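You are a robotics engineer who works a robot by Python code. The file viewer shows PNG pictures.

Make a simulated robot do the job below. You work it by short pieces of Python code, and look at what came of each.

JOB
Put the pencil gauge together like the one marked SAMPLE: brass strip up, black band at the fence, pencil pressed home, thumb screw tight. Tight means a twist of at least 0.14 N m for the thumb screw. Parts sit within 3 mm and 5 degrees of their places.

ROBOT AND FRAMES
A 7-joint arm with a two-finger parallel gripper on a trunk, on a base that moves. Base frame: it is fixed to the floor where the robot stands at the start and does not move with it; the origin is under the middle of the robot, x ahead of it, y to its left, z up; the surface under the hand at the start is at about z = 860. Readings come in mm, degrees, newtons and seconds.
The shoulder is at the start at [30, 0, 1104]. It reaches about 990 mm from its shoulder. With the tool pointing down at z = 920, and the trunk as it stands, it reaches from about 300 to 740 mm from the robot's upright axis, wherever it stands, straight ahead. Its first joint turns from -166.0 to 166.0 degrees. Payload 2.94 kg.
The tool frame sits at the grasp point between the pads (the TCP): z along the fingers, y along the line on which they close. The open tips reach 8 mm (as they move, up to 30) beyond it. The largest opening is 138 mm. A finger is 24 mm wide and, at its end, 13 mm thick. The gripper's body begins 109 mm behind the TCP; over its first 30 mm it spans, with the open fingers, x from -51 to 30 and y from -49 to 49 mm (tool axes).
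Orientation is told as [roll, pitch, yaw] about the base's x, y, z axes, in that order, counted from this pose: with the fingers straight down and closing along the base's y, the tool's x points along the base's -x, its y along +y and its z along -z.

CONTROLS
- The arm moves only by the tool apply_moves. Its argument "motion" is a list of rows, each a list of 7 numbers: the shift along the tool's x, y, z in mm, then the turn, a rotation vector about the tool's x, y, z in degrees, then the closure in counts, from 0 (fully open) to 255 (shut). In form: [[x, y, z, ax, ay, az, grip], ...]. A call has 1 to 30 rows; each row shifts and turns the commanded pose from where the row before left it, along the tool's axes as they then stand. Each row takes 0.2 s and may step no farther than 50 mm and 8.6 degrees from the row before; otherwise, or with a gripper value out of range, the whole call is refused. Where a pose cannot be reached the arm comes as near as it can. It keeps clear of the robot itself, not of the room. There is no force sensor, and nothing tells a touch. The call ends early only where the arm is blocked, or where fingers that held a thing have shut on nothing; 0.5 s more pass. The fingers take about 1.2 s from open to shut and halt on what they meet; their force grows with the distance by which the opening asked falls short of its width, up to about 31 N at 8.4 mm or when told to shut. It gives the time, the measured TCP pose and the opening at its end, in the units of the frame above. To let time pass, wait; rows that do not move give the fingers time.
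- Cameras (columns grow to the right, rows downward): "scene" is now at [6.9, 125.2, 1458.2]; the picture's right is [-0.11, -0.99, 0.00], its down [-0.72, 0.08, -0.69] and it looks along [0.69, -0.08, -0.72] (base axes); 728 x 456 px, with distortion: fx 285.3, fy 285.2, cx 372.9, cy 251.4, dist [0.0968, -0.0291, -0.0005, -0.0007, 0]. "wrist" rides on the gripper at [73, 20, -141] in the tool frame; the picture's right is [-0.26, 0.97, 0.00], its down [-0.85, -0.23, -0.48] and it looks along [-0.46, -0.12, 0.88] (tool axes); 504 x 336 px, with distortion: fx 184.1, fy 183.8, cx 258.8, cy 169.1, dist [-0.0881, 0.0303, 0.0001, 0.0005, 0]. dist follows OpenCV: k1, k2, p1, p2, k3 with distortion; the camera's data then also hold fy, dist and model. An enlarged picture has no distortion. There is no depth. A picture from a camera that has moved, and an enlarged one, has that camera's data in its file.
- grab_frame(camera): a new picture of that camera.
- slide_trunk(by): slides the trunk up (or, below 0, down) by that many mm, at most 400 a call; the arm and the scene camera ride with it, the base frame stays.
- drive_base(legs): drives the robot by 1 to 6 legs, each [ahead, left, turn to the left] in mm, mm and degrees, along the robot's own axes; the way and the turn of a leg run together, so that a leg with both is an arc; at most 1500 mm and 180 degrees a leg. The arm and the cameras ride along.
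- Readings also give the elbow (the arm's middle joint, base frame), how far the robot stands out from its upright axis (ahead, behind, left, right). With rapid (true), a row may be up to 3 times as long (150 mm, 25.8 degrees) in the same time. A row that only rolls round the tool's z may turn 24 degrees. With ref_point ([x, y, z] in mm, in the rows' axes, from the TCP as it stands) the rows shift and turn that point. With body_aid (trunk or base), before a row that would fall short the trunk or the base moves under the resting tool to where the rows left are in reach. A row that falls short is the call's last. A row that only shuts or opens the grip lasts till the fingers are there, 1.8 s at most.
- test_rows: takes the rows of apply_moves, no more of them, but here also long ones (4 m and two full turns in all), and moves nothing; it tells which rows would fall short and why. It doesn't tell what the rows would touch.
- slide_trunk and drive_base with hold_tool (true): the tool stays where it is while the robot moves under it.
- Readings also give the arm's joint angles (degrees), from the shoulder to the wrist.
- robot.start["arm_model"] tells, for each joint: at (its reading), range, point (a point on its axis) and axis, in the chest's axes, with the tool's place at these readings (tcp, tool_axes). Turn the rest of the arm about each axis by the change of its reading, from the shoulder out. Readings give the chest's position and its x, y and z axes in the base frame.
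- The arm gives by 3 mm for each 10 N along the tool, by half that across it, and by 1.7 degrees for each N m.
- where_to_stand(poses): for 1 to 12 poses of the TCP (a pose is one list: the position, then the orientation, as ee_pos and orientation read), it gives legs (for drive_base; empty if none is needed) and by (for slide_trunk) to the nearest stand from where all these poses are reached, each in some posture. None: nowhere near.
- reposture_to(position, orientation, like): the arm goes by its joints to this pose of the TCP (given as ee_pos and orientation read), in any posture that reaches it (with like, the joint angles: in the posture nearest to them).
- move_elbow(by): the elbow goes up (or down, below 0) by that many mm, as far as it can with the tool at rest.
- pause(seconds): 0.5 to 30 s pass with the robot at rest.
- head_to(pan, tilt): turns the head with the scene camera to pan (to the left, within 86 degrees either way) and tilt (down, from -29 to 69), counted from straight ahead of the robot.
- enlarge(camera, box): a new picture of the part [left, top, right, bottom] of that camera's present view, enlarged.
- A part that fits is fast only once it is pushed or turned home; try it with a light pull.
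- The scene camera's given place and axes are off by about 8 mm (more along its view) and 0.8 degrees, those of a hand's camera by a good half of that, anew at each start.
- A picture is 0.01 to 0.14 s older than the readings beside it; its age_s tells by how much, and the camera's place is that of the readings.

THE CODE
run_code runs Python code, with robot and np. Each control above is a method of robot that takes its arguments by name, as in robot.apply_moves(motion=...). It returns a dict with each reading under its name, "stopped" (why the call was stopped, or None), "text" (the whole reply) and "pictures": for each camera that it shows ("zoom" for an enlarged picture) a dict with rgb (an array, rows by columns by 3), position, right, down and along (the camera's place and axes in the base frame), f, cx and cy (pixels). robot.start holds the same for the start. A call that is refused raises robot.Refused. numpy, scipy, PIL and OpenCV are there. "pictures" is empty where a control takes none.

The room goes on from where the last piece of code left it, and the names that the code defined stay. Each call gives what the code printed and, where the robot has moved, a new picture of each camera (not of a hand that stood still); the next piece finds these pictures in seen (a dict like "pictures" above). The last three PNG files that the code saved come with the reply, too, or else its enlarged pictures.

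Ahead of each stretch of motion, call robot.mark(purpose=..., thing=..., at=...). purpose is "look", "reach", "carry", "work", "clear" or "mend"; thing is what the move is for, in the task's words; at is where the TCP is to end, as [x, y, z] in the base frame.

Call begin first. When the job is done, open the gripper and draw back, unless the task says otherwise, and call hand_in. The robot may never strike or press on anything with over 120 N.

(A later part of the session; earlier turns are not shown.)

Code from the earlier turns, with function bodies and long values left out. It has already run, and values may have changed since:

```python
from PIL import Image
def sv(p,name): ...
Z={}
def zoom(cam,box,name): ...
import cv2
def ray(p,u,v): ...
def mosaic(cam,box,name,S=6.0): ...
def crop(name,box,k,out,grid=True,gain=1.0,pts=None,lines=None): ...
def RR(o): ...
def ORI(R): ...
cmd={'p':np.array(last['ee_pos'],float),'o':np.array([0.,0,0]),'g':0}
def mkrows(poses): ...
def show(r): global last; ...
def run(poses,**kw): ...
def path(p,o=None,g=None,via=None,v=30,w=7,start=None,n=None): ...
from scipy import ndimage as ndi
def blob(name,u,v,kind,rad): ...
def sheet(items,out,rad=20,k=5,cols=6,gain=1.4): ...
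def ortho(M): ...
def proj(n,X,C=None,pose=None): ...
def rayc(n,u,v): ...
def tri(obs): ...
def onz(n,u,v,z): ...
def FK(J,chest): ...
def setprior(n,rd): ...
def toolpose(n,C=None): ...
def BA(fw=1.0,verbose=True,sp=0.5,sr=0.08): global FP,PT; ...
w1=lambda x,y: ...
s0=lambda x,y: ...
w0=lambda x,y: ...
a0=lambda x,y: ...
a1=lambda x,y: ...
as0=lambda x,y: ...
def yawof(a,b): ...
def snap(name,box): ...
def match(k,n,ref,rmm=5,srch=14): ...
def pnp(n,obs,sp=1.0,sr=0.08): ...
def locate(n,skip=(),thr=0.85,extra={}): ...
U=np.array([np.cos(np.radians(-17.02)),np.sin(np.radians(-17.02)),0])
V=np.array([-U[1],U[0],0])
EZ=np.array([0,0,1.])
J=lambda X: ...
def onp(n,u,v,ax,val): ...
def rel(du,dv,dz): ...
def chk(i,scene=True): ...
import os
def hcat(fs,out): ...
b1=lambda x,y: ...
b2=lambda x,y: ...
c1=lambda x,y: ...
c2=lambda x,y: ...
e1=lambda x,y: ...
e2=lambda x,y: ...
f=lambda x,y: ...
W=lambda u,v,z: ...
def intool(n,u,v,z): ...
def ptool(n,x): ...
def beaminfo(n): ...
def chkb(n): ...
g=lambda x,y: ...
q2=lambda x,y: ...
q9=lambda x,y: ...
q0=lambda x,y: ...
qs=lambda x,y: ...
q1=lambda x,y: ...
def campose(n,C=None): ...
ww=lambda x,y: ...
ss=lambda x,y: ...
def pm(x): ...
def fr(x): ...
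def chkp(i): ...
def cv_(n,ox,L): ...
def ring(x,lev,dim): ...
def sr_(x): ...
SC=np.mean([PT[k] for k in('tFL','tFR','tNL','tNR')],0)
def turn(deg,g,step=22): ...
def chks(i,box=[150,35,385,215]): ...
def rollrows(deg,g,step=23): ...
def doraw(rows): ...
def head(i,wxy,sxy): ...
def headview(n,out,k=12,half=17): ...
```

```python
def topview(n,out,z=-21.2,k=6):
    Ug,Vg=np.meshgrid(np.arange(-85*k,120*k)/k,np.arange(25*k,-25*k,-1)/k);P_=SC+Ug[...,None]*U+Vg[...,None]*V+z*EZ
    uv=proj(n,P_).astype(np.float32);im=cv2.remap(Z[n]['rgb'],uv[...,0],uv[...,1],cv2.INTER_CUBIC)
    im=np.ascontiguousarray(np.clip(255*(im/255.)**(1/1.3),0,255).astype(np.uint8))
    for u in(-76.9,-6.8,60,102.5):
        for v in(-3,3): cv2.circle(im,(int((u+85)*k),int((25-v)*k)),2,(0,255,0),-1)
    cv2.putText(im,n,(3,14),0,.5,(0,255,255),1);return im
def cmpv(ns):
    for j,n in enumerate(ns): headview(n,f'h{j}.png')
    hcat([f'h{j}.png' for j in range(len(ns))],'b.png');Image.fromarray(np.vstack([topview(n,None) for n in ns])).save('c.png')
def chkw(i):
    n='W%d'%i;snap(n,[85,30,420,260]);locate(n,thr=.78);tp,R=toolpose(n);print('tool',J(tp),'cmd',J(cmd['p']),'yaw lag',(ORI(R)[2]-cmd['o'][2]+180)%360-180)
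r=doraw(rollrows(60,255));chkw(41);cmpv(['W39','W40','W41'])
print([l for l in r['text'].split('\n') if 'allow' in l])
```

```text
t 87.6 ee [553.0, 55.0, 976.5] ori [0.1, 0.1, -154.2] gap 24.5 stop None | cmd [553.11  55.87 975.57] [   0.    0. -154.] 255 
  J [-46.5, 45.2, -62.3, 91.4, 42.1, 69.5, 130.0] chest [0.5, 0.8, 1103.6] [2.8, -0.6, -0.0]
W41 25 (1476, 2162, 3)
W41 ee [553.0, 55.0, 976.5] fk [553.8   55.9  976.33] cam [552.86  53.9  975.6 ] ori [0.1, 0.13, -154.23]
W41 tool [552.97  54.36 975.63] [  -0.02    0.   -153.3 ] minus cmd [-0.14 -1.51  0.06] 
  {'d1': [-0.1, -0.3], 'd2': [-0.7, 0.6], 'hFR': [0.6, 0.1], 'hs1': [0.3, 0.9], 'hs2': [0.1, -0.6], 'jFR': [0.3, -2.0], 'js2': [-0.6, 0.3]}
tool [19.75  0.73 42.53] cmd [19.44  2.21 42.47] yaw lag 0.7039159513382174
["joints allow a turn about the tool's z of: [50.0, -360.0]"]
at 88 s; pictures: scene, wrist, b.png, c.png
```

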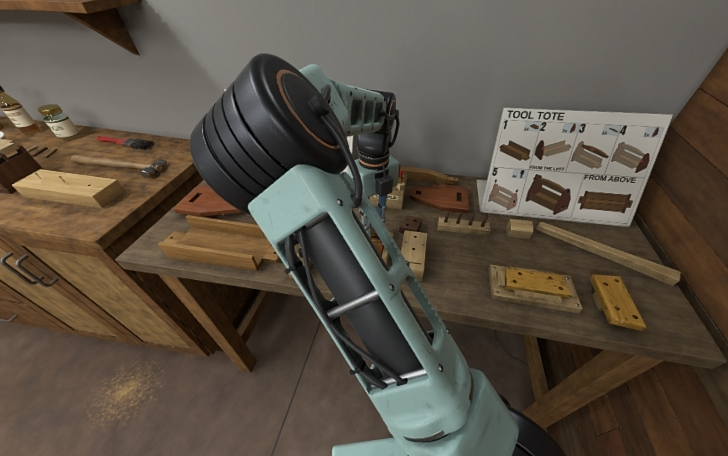

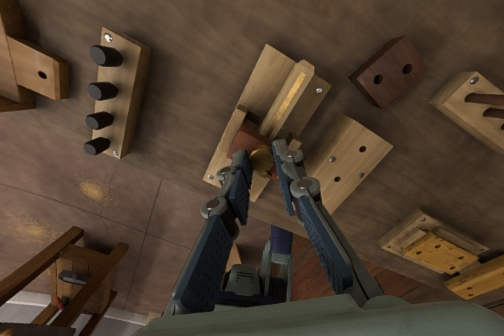

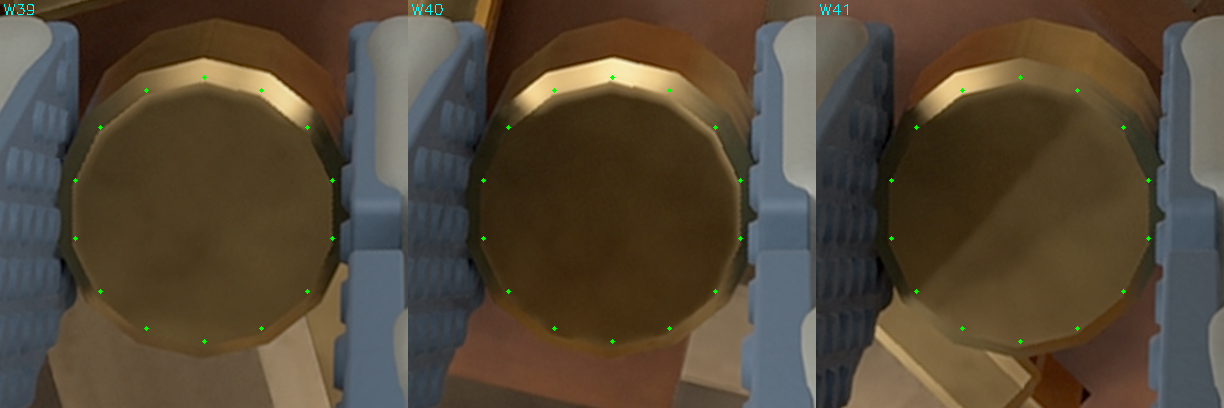

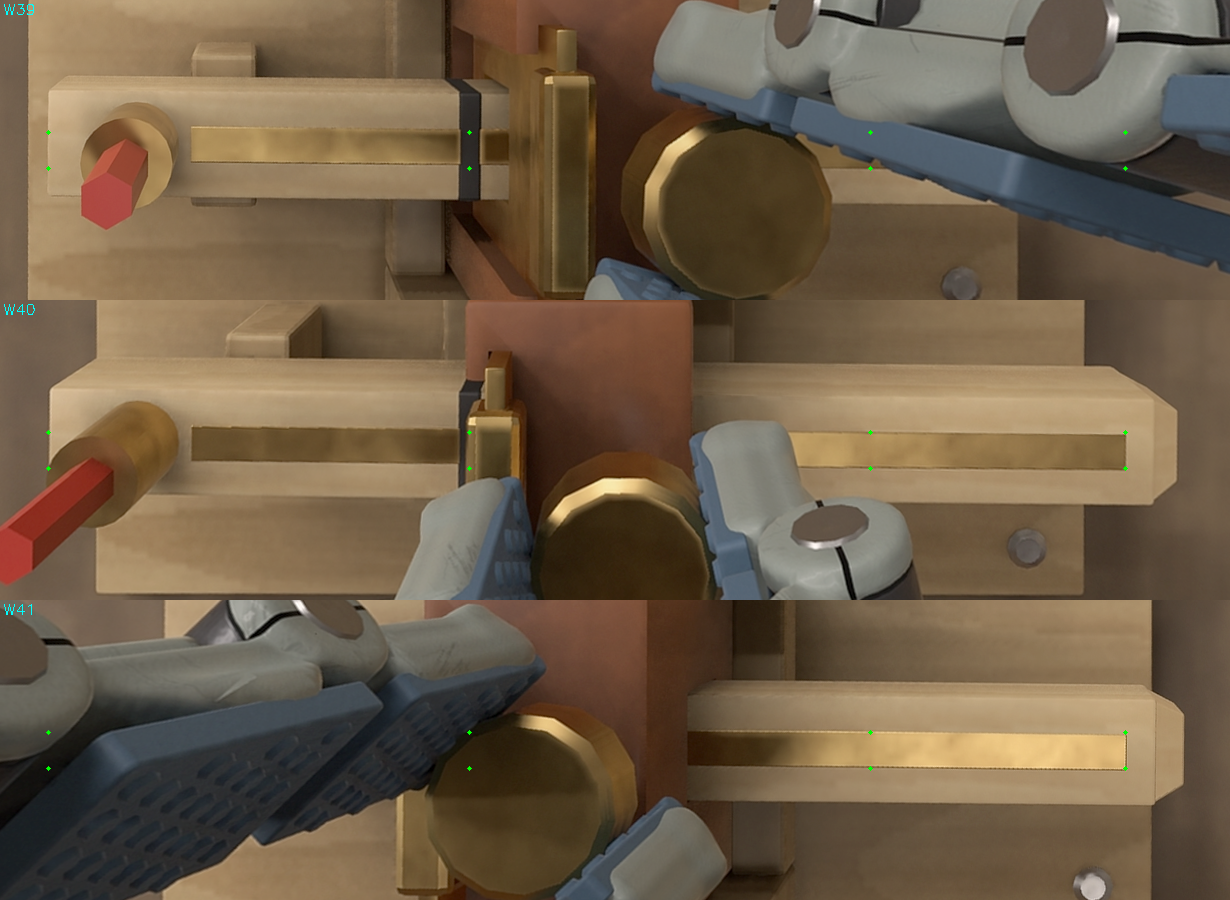

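```python
r=doraw([[0,0,0,0,0,0,186]]+rollrows(-308.6,186));chks(42)
os.rename('a.png','a0.png')
r=doraw([[0,0,0,0,0,0,255],[0,0,.8,0,0,6,255]]+rollrows(104,255));chkw(43);cmpv(['W41','W42','W43'])
```

```text
t 91.5 ee [554.5, 54.3, 974.1] ori [0.0, 0.0, 154.7] gap 37.0 stop None | cmd [553.11  55.87 975.57] [  0.    0.  154.6] 186 
  J [-3.5, 30.0, 3.4, 91.3, -2.0, 58.8, -147.3] chest [0.5, -0.0, 1103.9] [2.8, -0.6, -0.0]
W42 16 (1144, 1528, 3)
W42 ee [554.5, 54.3, 974.1] fk [553.73  54.78 974.26] cam [552.12  54.53 975.6 ] ori [0.03, -0.01, 154.79]
W42 tool [553.46  53.88 975.03] [  0.04  -0.09 154.82] minus cmd [ 0.36 -1.99 -0.54] 
  {'hs1': [-0.3, 0.1], 'hs2': [0.1, -0.9], 'jFR': [0.4, 1.1], 'js1': [-0.6, 0.2], 'js2': [0.0, -0.1], 'slotFL': [-0.2, -0.1], 'slotNL': [0.4, 0.0]}
tool [20.36  0.41 41.93] cmd [19.44  2.21 42.47] 
 rel hole [[  0.56   0.36  19.96]
 [  0.67   0.2  -20.74]]
S42 1 (453, 730, 3)
t 94.0 ee [552.4, 54.5, 974.5] ori [-0.1, 0.2, 44.2] gap 24.5 stop None | cmd [553.11  55.87 974.77] [ 0.   0.  44.6] 255 
  J [-20.2, 31.1, -19.5, 91.4, 11.2, 59.6, -46.6] chest [-0.5, 0.3, 1102.8] [2.8, -0.6, -0.0]
W43 25 (1476, 2162, 3)
W43 ee [552.4, 54.5, 974.5] fk [551.84  54.38 973.55] cam [554.07  53.87 975.75] ori [-0.12, 0.23, 44.23]
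W43 tool [551.99  54.07 974.42] [-0.13  0.2  44.4 ] minus cmd [-1.12 -1.81 -0.35] 
  {'d1': [-0.4, 0.3], 'd2': [-0.3, 0.3], 'e2': [0.1, 0.0], 'hFR': [-0.1, -0.9], 'hs1': [1.0, 0.1], 'hs2': [0.6, 0.2], 'jFR': [0.3, 0.2], 'js2': [0.6, 0.8], 'ks': [-0.1, -0.1], 'slotFL': [-0.5, -0.1], 'slotNL': [-0.6, -0.5], 'sq1': [0.0, -0.5]}
tool [18.9   0.16 41.32] cmd [19.44  2.21 41.67] yaw lag -0.2030076199301618
at 94 s; pictures: scene, wrist, a0.png, b.png, c.png
```

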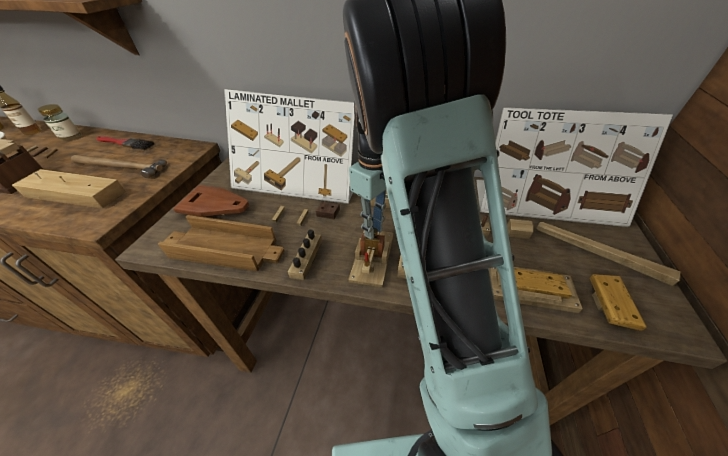

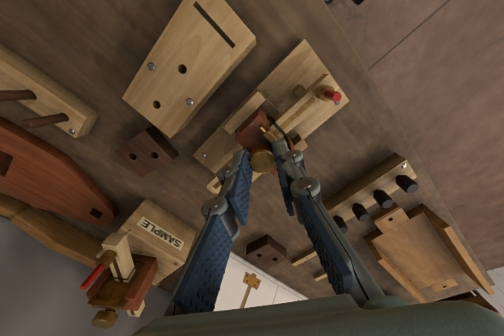

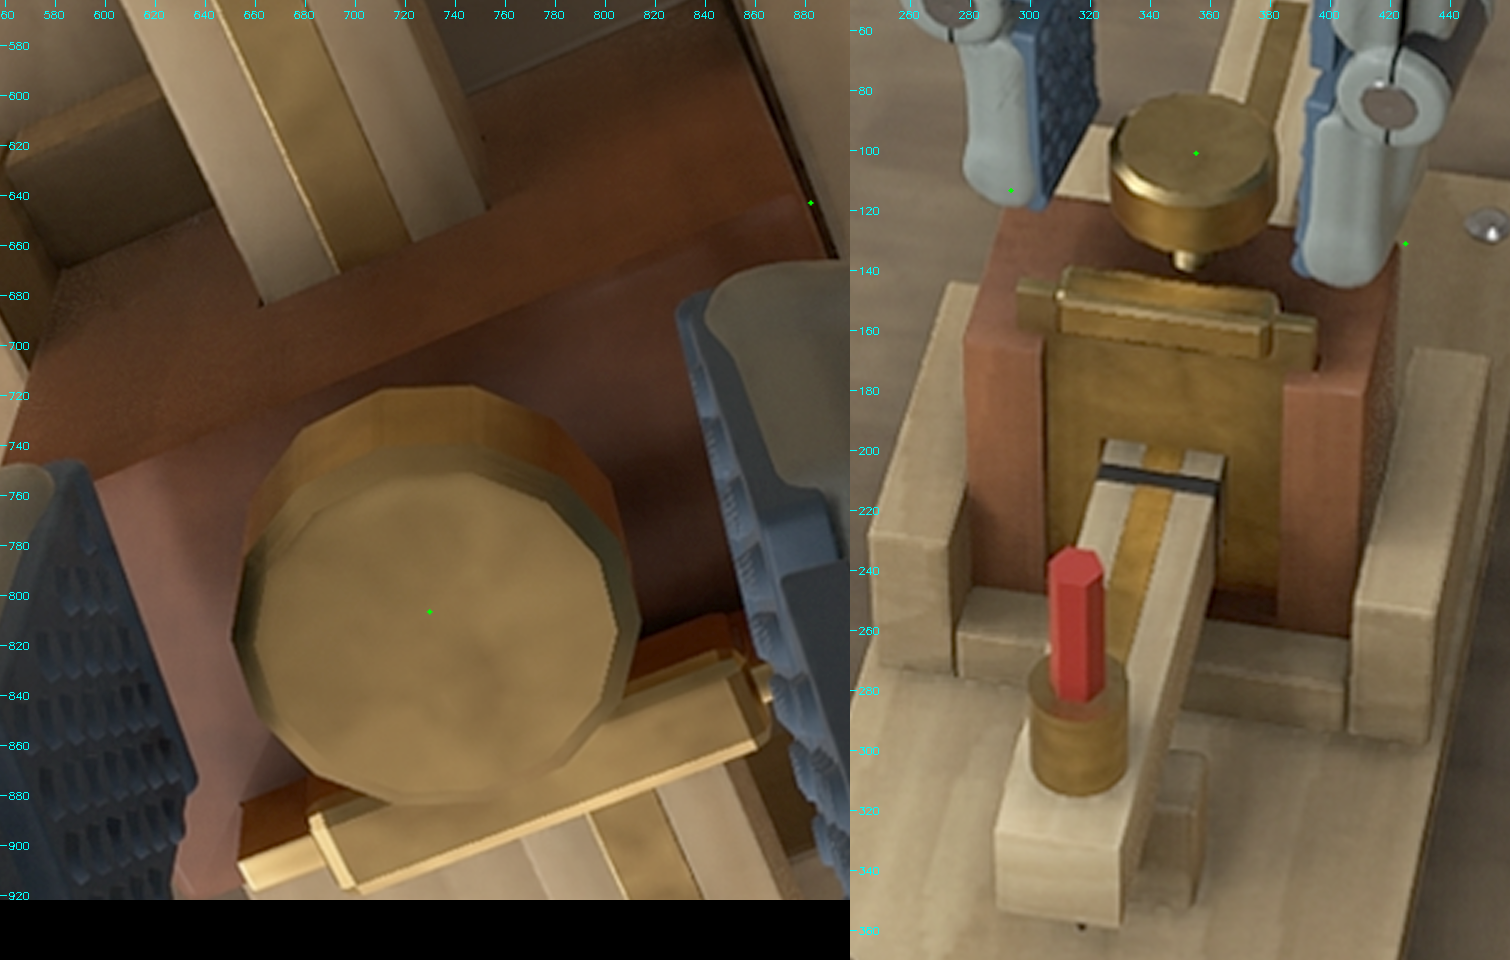

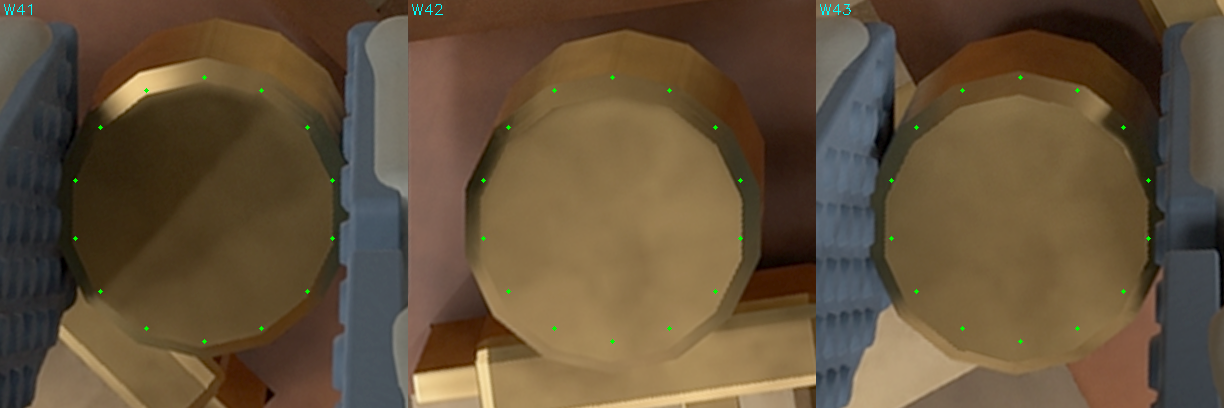

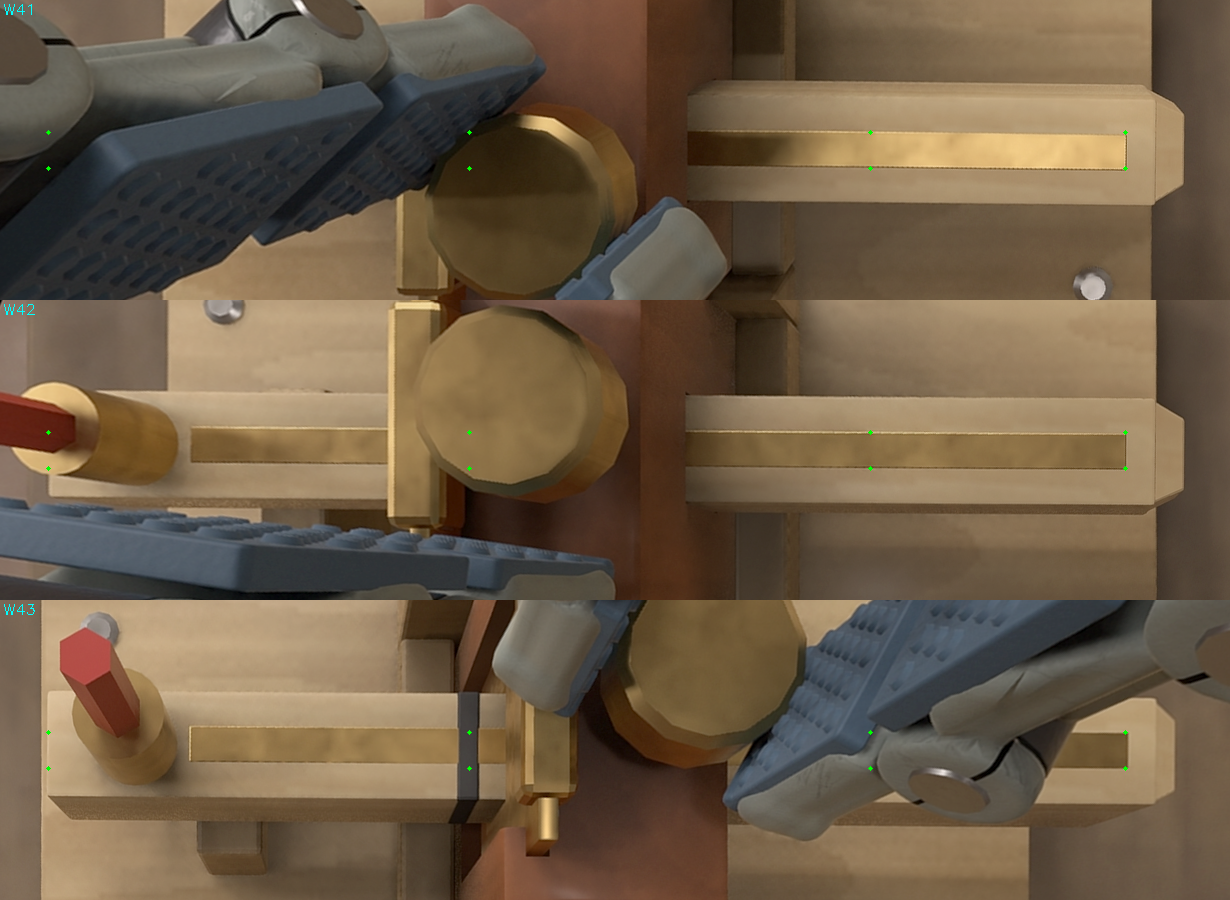

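```python
head(42,(436,630),(1193,148))
r=doraw(rollrows(60,255,step=18));chkw(44);cmpv(['W42','W43','W44'])
```

```text
head [19.16  0.61 21.17] above fence 21.423605251134518 [0.21 0.21] in tool [-1.18 -0.04 20.76]
t 95.5 ee [551.9, 55.0, 974.7] ori [0.1, -0.2, -15.6] gap 24.5 stop None | cmd [553.11  55.87 974.77] [  0.    0.  -15.4] 255 
  J [-29.2, 33.3, -32.5, 91.7, 19.7, 60.7, 6.9] chest [-0.3, 0.5, 1103.2] [2.8, -0.6, -0.0]
W44 25 (1476, 2162, 3)
W44 ee [551.9, 55.0, 974.7] fk [552.06  54.8  973.65] cam [552.73  53.32 975.16] ori [0.01, -0.13, -15.62]
W44 tool [552.4   54.34 974.09] [ -0.01  -0.18 -15.67] minus cmd [-0.7  -1.54 -0.69] 
  {'e2': [-0.5, 1.1], 'hFR': [0.7, 0.4], 'hs1': [1.2, -0.2], 'hs2': [-0.5, -0.7], 'js1': [-0.4, -0.3], 'ps': [-0.1, 0.2], 'slotFL': [-0.0, -1.1], 'slotFR': [-0.1, 0.4], 'slotNL': [0.3, 0.4]}
tool [19.22  0.54 40.99] cmd [19.44  2.21 41.67] yaw lag -0.27114778143345575
at 95 s; pictures: scene, wrist, b.png, c.png
```

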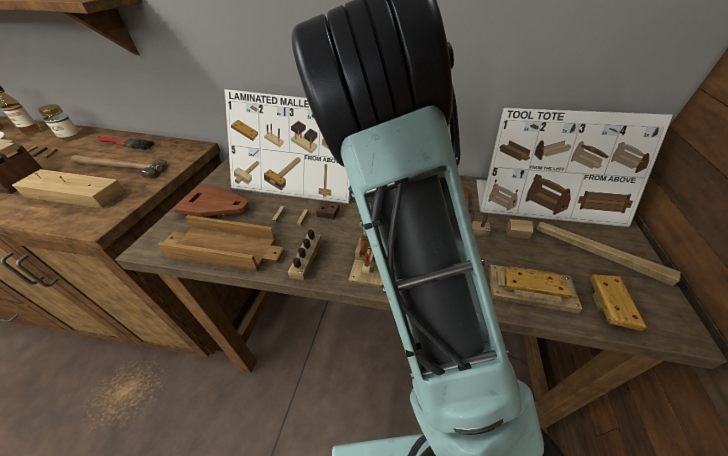

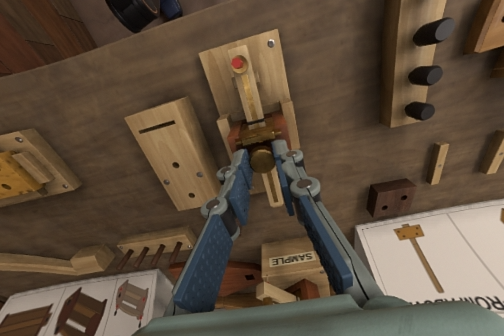

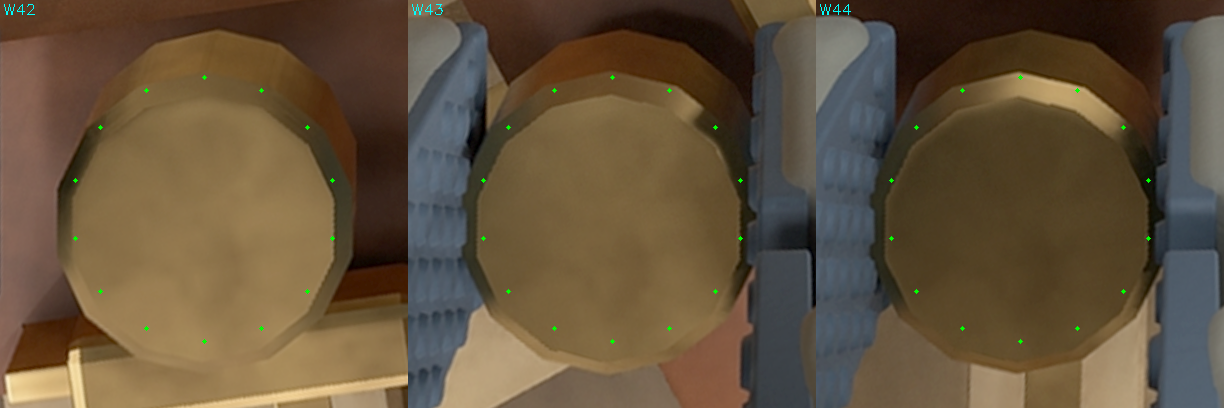

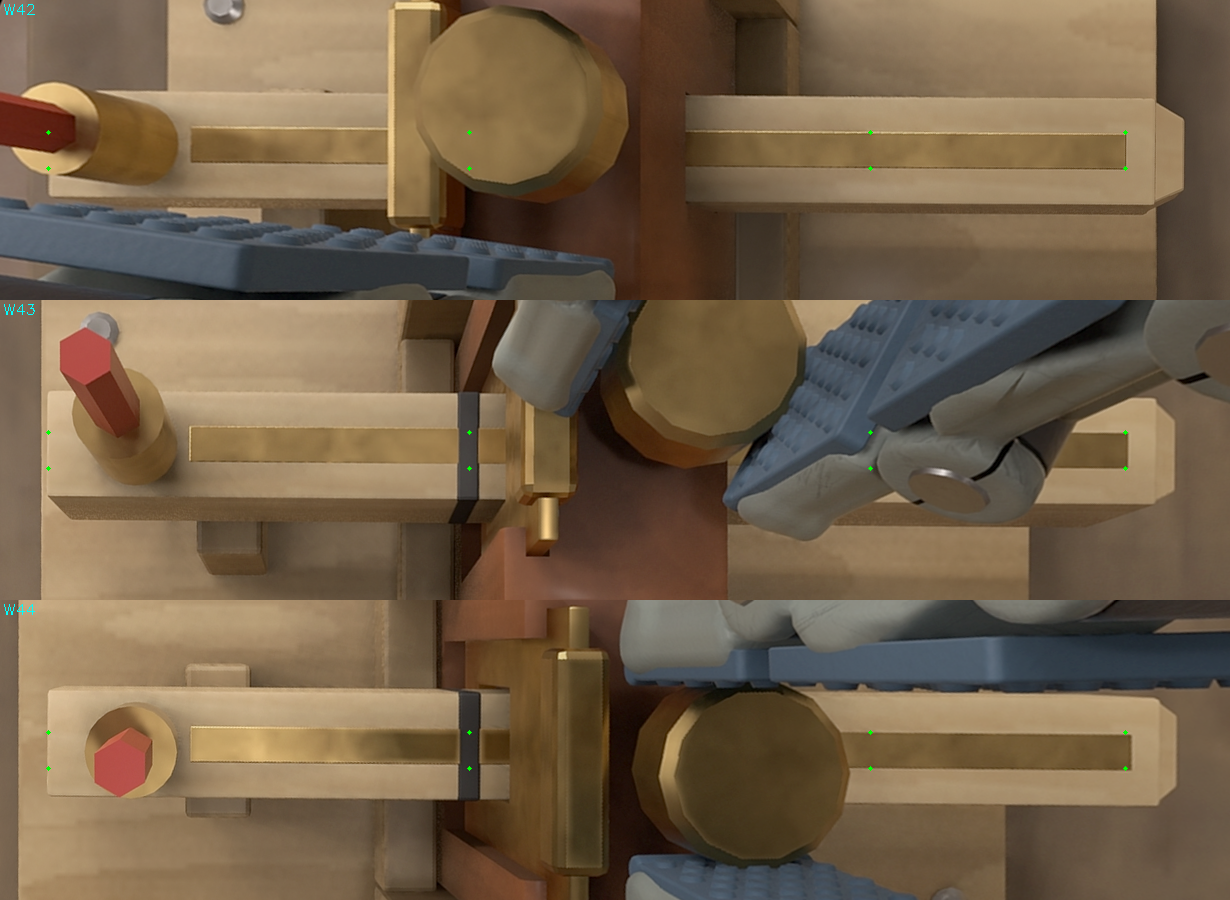

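```python
r=doraw(rollrows(45,255,step=16));chkw(45);cmpv(['W43','W44','W45'])
```

```text
t 96.7 ee [552.1, 54.6, 974.7] ori [-0.2, -0.1, -60.4] gap 24.5 stop None | cmd [553.11  55.87 974.77] [  0.    0.  -60.4] 255 
  J [-36.0, 36.5, -43.1, 91.5, 26.9, 63.0, 46.5] chest [-0.1, 0.5, 1103.2] [2.8, -0.6, -0.0]
W45 25 (1476, 2162, 3)
W45 ee [552.1, 54.6, 974.7] fk [552.01  54.09 973.47] cam [552.8   52.38 974.2 ] ori [-0.21, -0.1, -60.42]
W45 tool [552.55  53.93 973.92] [ -0.23  -0.08 -60.06] minus cmd [-0.56 -1.95 -0.86] 
  {'d2': [0.2, 0.0], 'hFR': [0.6, -0.5], 'js1': [-0.0, 0.2], 'slotFL': [-1.3, -0.7], 'slotFR': [0.1, -0.1], 'slotNL': [0.9, 0.7], 'slotNR': [-1.0, 0.3]}
tool [19.47  0.19 40.82] cmd [19.44  2.21 41.67] yaw lag 0.3364492943050834
at 97 s; pictures: scene, wrist, b.png, c.png
```

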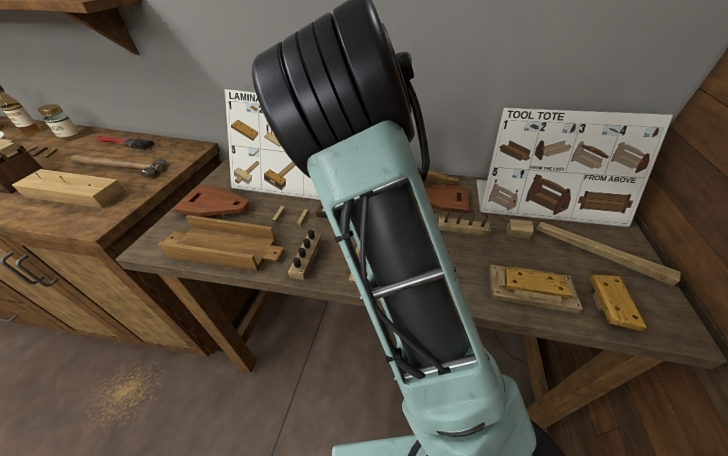

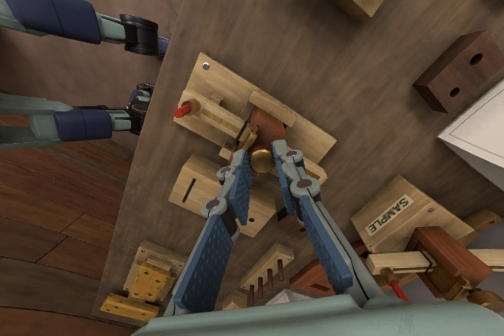

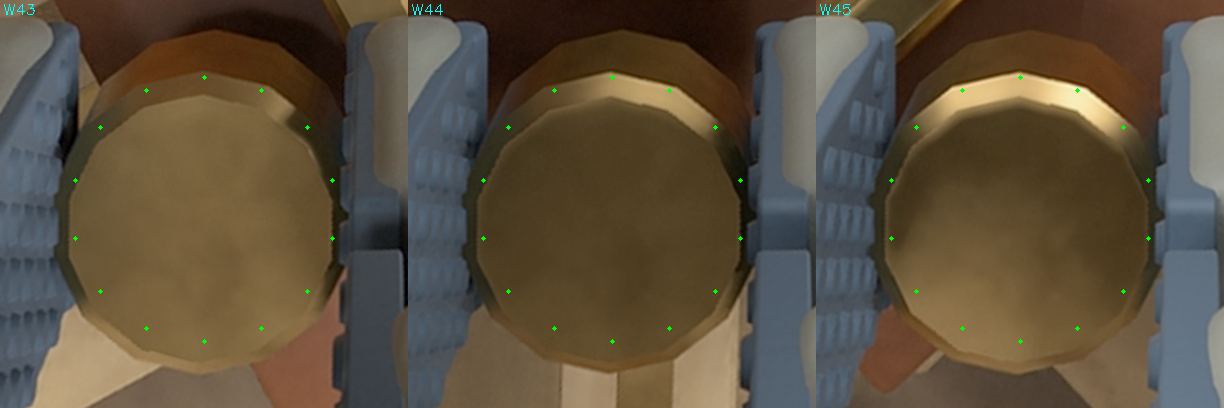

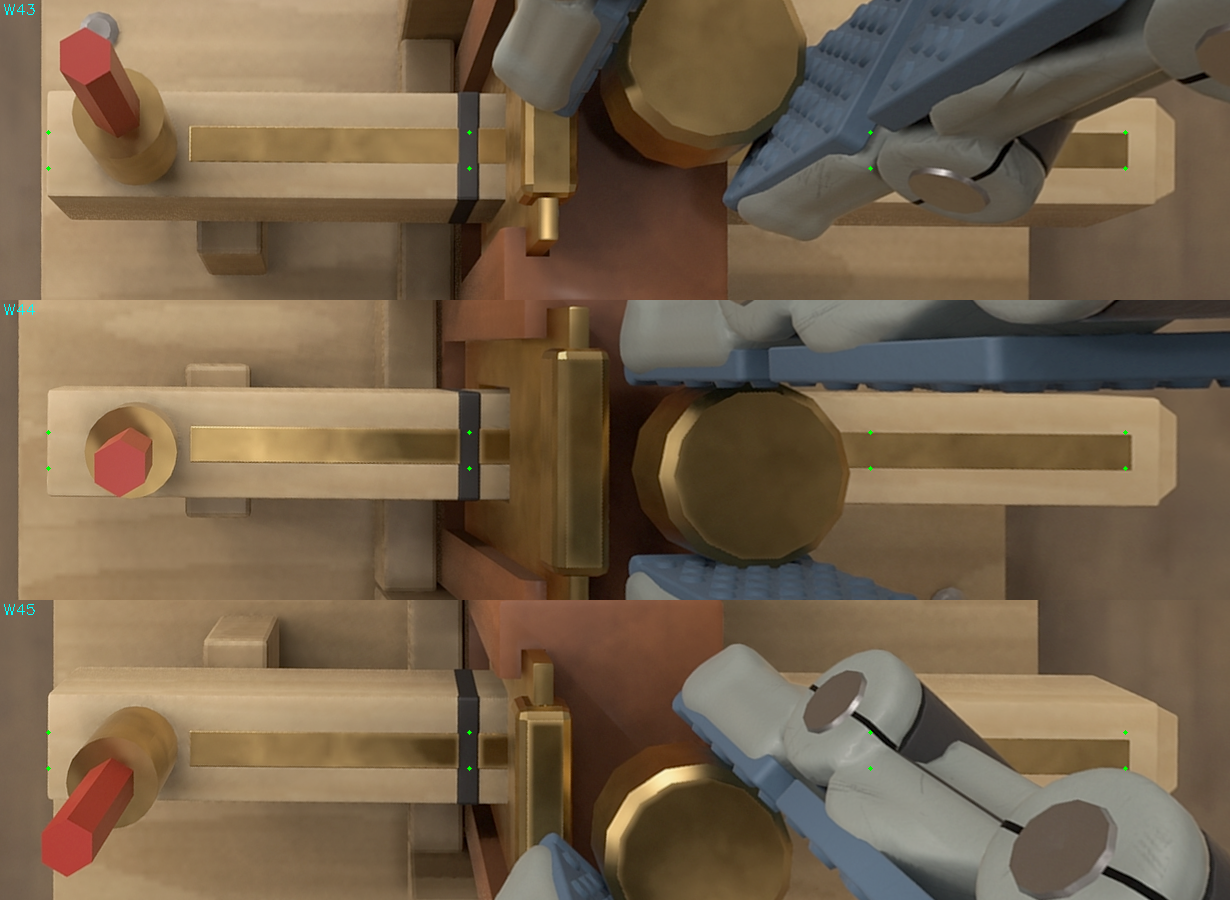

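```python
r=doraw(rollrows(45,255,step=16));chkw(46);cmpv(['W44','W45','W46'])
```

```text
t 97.9 ee [552.3, 55.1, 974.5] ori [0.0, -0.1, -105.5] gap 24.5 stop None | cmd [553.11  55.87 974.77] [   0.     0.  -105.4] 255 
  J [-41.3, 40.0, -51.9, 91.5, 33.6, 65.3, 87.0] chest [-0.3, 0.5, 1103.2] [2.8, -0.6, -0.0]
W46 25 (1476, 2162, 3)
W46 ee [552.3, 55.1, 974.5] fk [552.39  55.31 973.42] cam [552.23  53.36 974.65] ori [0.06, -0.14, -105.53]
W46 tool [552.21  53.86 973.82] [   0.04   -0.19 -105.6 ] minus cmd [-0.9  -2.02 -0.95] 
  {'d1': [1.2, 0.0], 'd2': [-1.2, 0.1], 'jFR': [-0.3, 0.1], 'js1': [-0.1, -0.7], 'js2': [-0.7, -0.2], 'ps': [-0.0, 0.5], 'slotFR': [1.0, -0.3], 'slotNR': [0.4, 1.0]}
tool [19.17  0.02 40.72] cmd [19.44  2.21 41.67] yaw lag -0.20044198750866826
at 98 s; pictures: scene, wrist, b.png, c.png
```

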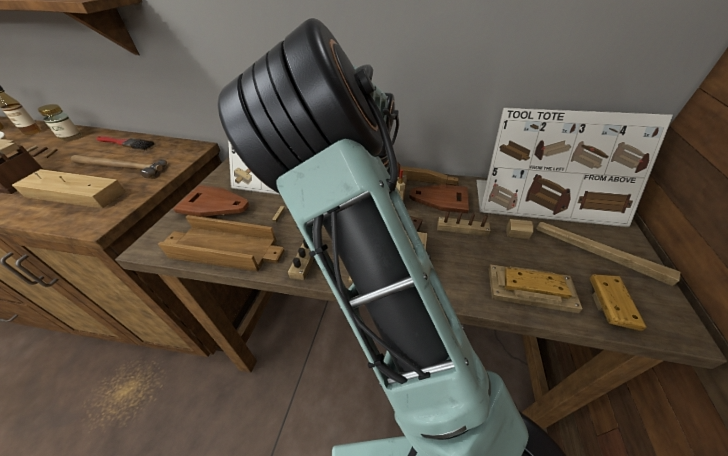

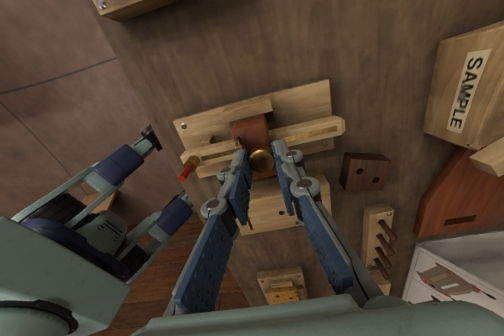

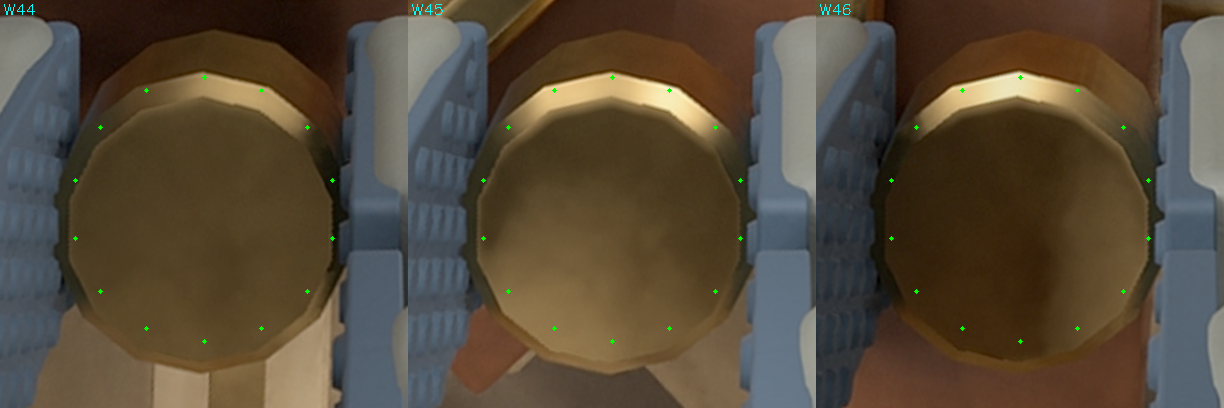

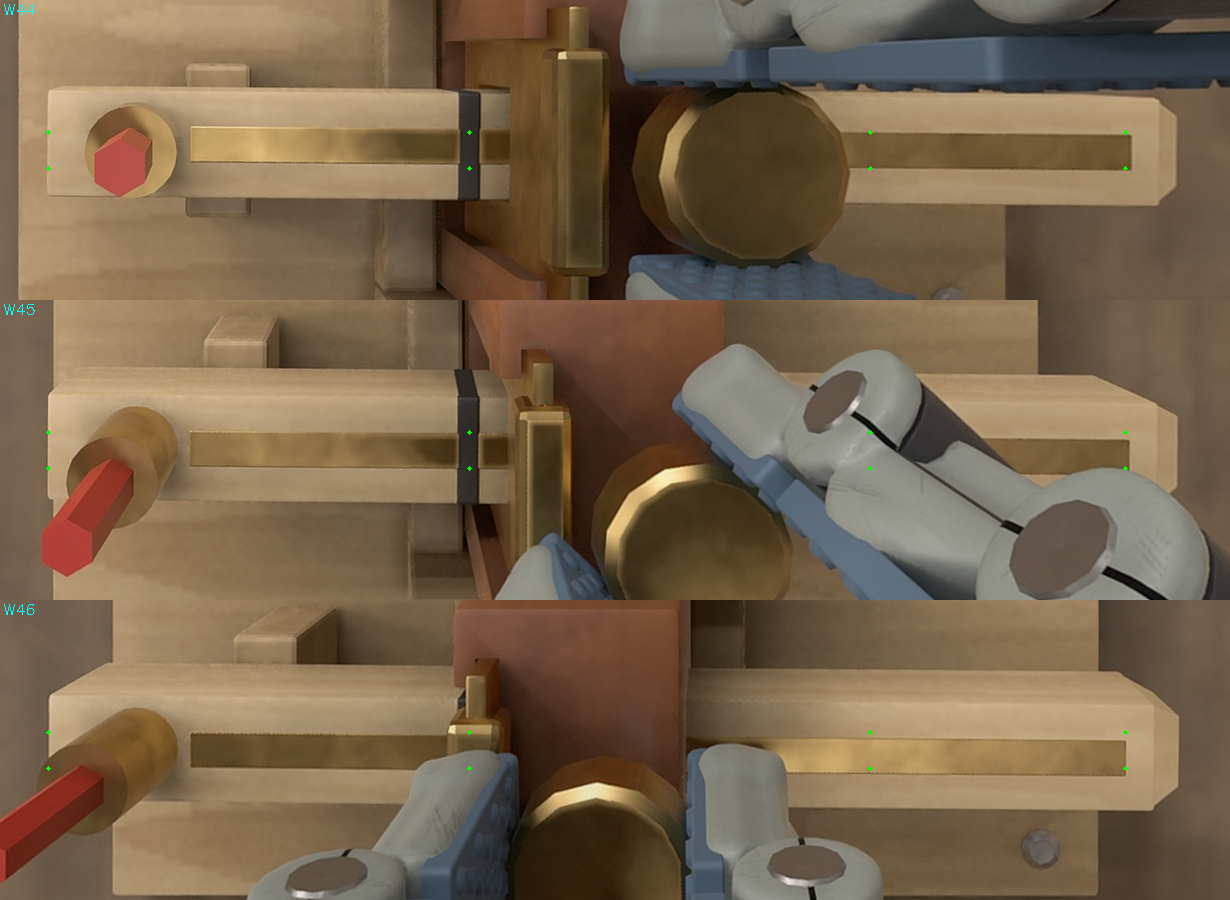

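```python
r=doraw(rollrows(32,255,step=11));chkw(47);cmpv(['W45','W46','W47'])
```

```text
t 99.0 ee [553.6, 54.9, 974.0] ori [-0.2, -0.4, -137.2] gap 24.5 stop None | cmd [553.11  55.87 974.77] [   0.     0.  -137.4] 255 
  J [-44.5, 43.8, -58.9, 90.9, 39.6, 68.7, 114.6] chest [-0.1, 0.7, 1103.0] [2.8, -0.6, -0.0]
W47 25 (1476, 2162, 3)
W47 ee [553.6, 54.9, 974.0] fk [553.44  55.37 973.98] cam [551.91  52.72 974.24] ori [-0.27, -0.27, -137.2]
W47 tool [553.26  53.4  973.93] [  -0.28   -0.29 -136.65] minus cmd [ 0.15 -2.48 -0.85] 
  {'d1': [0.0, -0.5], 'd2': [-0.4, 0.3], 'hFR': [0.4, 0.6], 'hs1': [-1.2, 1.2], 'hs2': [0.4, -0.6], 'jFR': [0.4, -1.3], 'js2': [-1.1, 0.3], 'slotFL': [0.4, -0.4], 'slotNL': [0.2, 0.1]}
tool [20.31 -0.11 40.83] cmd [19.44  2.21 41.67] yaw lag 0.7513703898738129
at 99 s; pictures: scene, wrist, b.png, c.png
```

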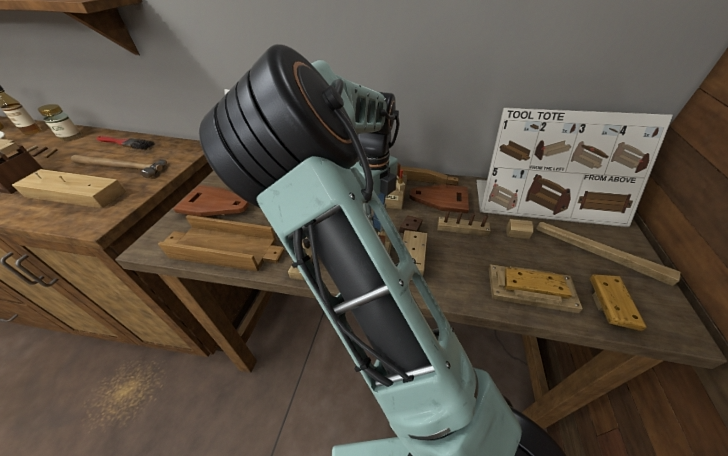

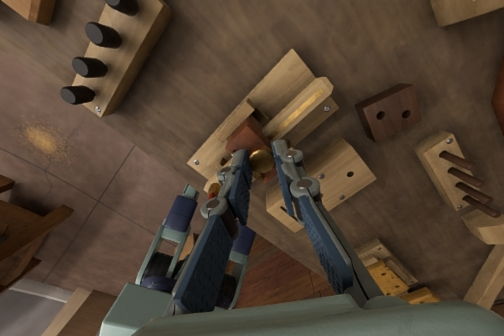

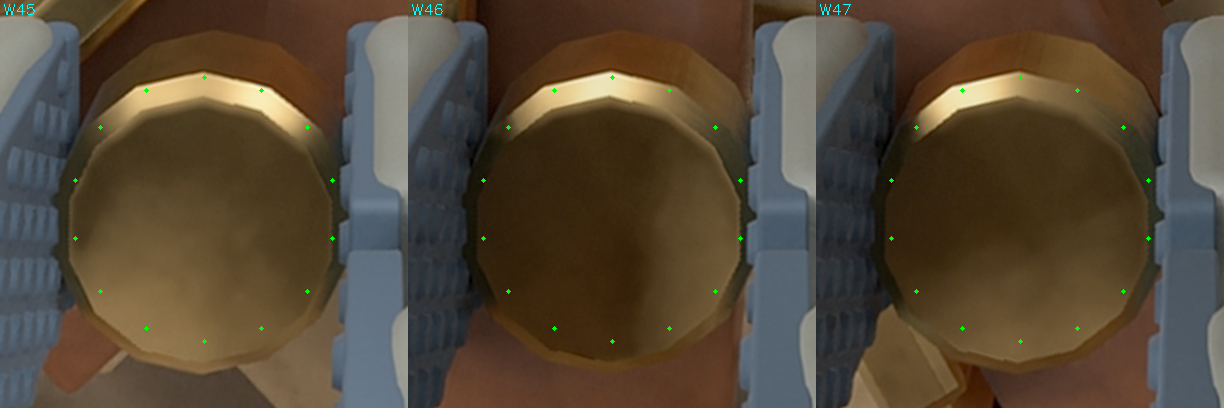

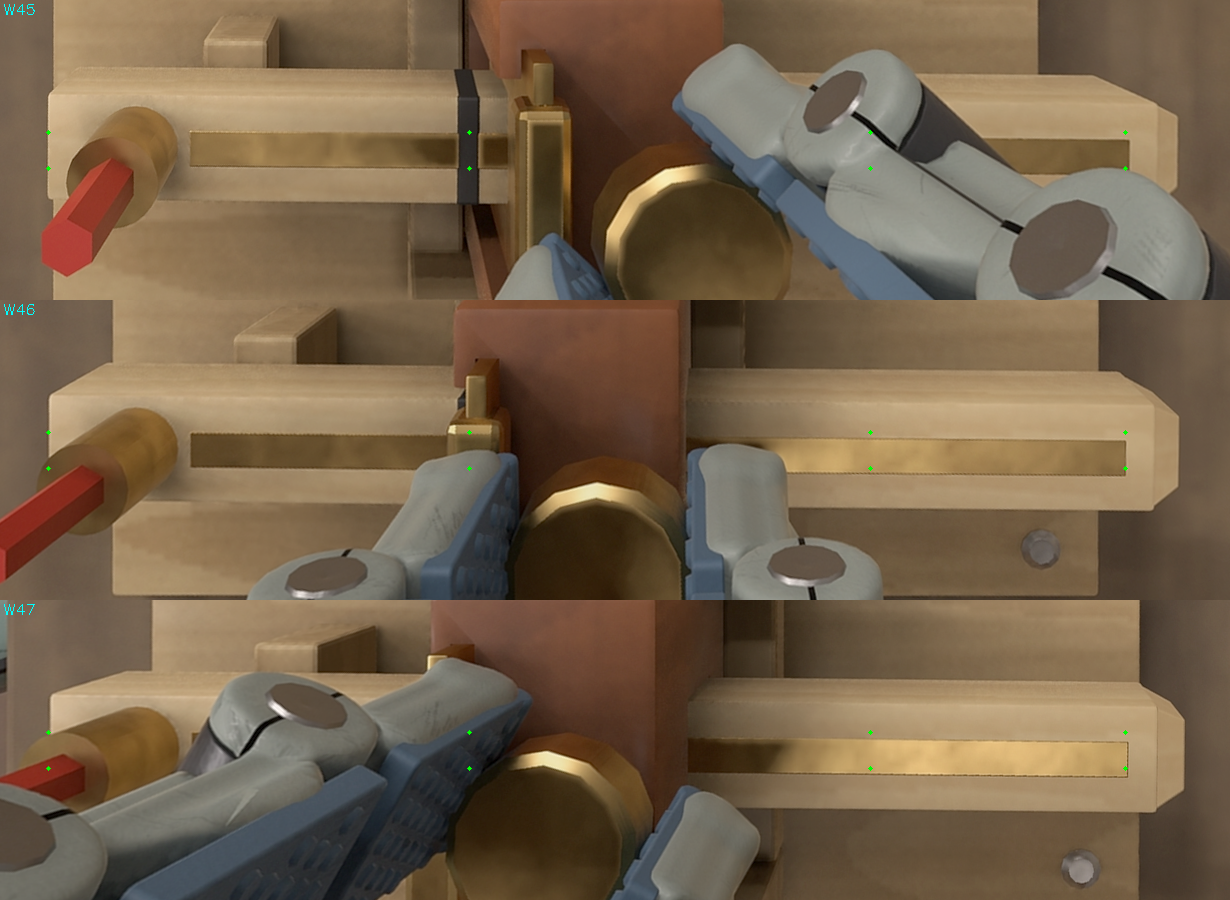

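```python
def headphase(n,z=20.76,x0=-1.1):
    # outer silhouette of the head's lower rim and upper rim, from gradient along radii
    im=cv2.GaussianBlur(np.log(Z[n]['rgb'].astype(np.float32)+8),(0,0),1.0)
    gx=cv2.Sobel(im,cv2.CV_32F,1,0);gy=cv2.Sobel(im,cv2.CV_32F,0,1);G=np.sqrt(np.sqrt((gx**2+gy**2).sum(2)))
    tp,R=toolpose(n);ps=campose(n);tt=np.linspace(0,1,12)[:,None,None]
    def score(x):
        s=0
        for rr,d,ks in ((11.03,0,np.arange(14)),(12.5,10.2,np.arange(-2,3)),(12.5,.9,np.arange(14))):
            a=np.radians(x[2]+ks*360/14);b=a+2*np.pi/14
            A=np.c_[x[0]+rr*np.cos(a),x[1]+rr*np.sin(a),np.full(len(a),x[3]+d)];B_=np.c_[x[0]+rr*np.cos(b),x[1]+rr*np.sin(b),np.full(len(a),x[3]+d)]
            uv=proj(n,tp+(A*(1-tt)+B_*tt).reshape(-1,3)@R.T,pose=ps);s+=ndi.map_coordinates(G,[uv[:,1],uv[:,0]],order=1).sum()
        return -s
    from scipy.optimize import minimize
    best=min((minimize(score,[x0+dx,0,a,z],method='Nelder-Mead',options=dict(initial_simplex=np.array([x0+dx,0,a,z])+np.r_[np.zeros((1,4)),np.diag([.3,.3,2,.5])],xatol=.01,fatol=.01)) for a in(-8,0,8) for dx in(-.3,.3)),key=lambda s:s.fun)
    return best.x
for n in ['W42','W43','W44','W45','W46','W47']: print(n,headphase(n),np.round(ORI(Z[n]['tR'])[2]-Z[n]['cmd'][1][2],2))
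```

```text
W42 [-0.95  0.16  0.55 19.46] 0.19
W43 [-0.73 -0.    0.34 19.01] -0.37
W44 [-0.95 -0.05  0.21 19.39] -0.22
W45 [-0.95 -0.06  0.22 19.34] -0.02
W46 [-0.91 -0.03 -0.36 19.31] -0.13
W47 [-0.9  -0.03 -0.21 19.27] 0.2
at 99 s; pictures: none, as the robot has not moved
```

```python
rows=rollrows(45,255,step=12);tx=robot.test_rows(motion=rows)['text'];print(tx);assert 'every row' in tx
r=doraw(rows);chkw(48);cmpv(['W46','W47','W48']);print(headphase('W48'))
```

```text
every row is in reach
t 100.4 ee [552.4, 54.4, 974.7] ori [0.1, 0.0, 177.6] gap 24.5 stop None | cmd [553.11  55.87 974.77] [   0.     0.  -182.4] 255 
  J [-48.9, 49.1, -67.9, 91.5, 47.2, 72.3, 155.1] chest [-0.1, 0.2, 1102.5] [2.8, -0.6, -0.0]
W48 25 (1476, 2162, 3)
W48 ee [552.4, 54.4, 974.7] fk [552.86  55.87 973.08] cam [552.79  54.44 974.39] ori [0.09, 0.07, 177.5]
W48 tool [552.29  54.02 973.58] [  0.04   0.04 178.12] minus cmd [-0.82 -1.86 -1.19] 
  {'hFR': [-0.0, 0.5], 'hs1': [-0.1, 0.3], 'hs2': [-0.5, -0.4], 'js2': [-0.2, -0.2], 'ks': [-0.1, -0.1], 'slotFL': [0.1, -0.1], 'slotFR': [0.4, -0.3], 'slotNL': [0.1, 0.8], 'slotNR': [0.7, -0.5]}
tool [19.2   0.2  40.48] cmd [19.44  2.21 41.67] yaw lag 0.5168872010322048
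[-0.73 -0.01 -0.1  18.97]
at 100 s; pictures: scene, wrist, b.png, c.png
```

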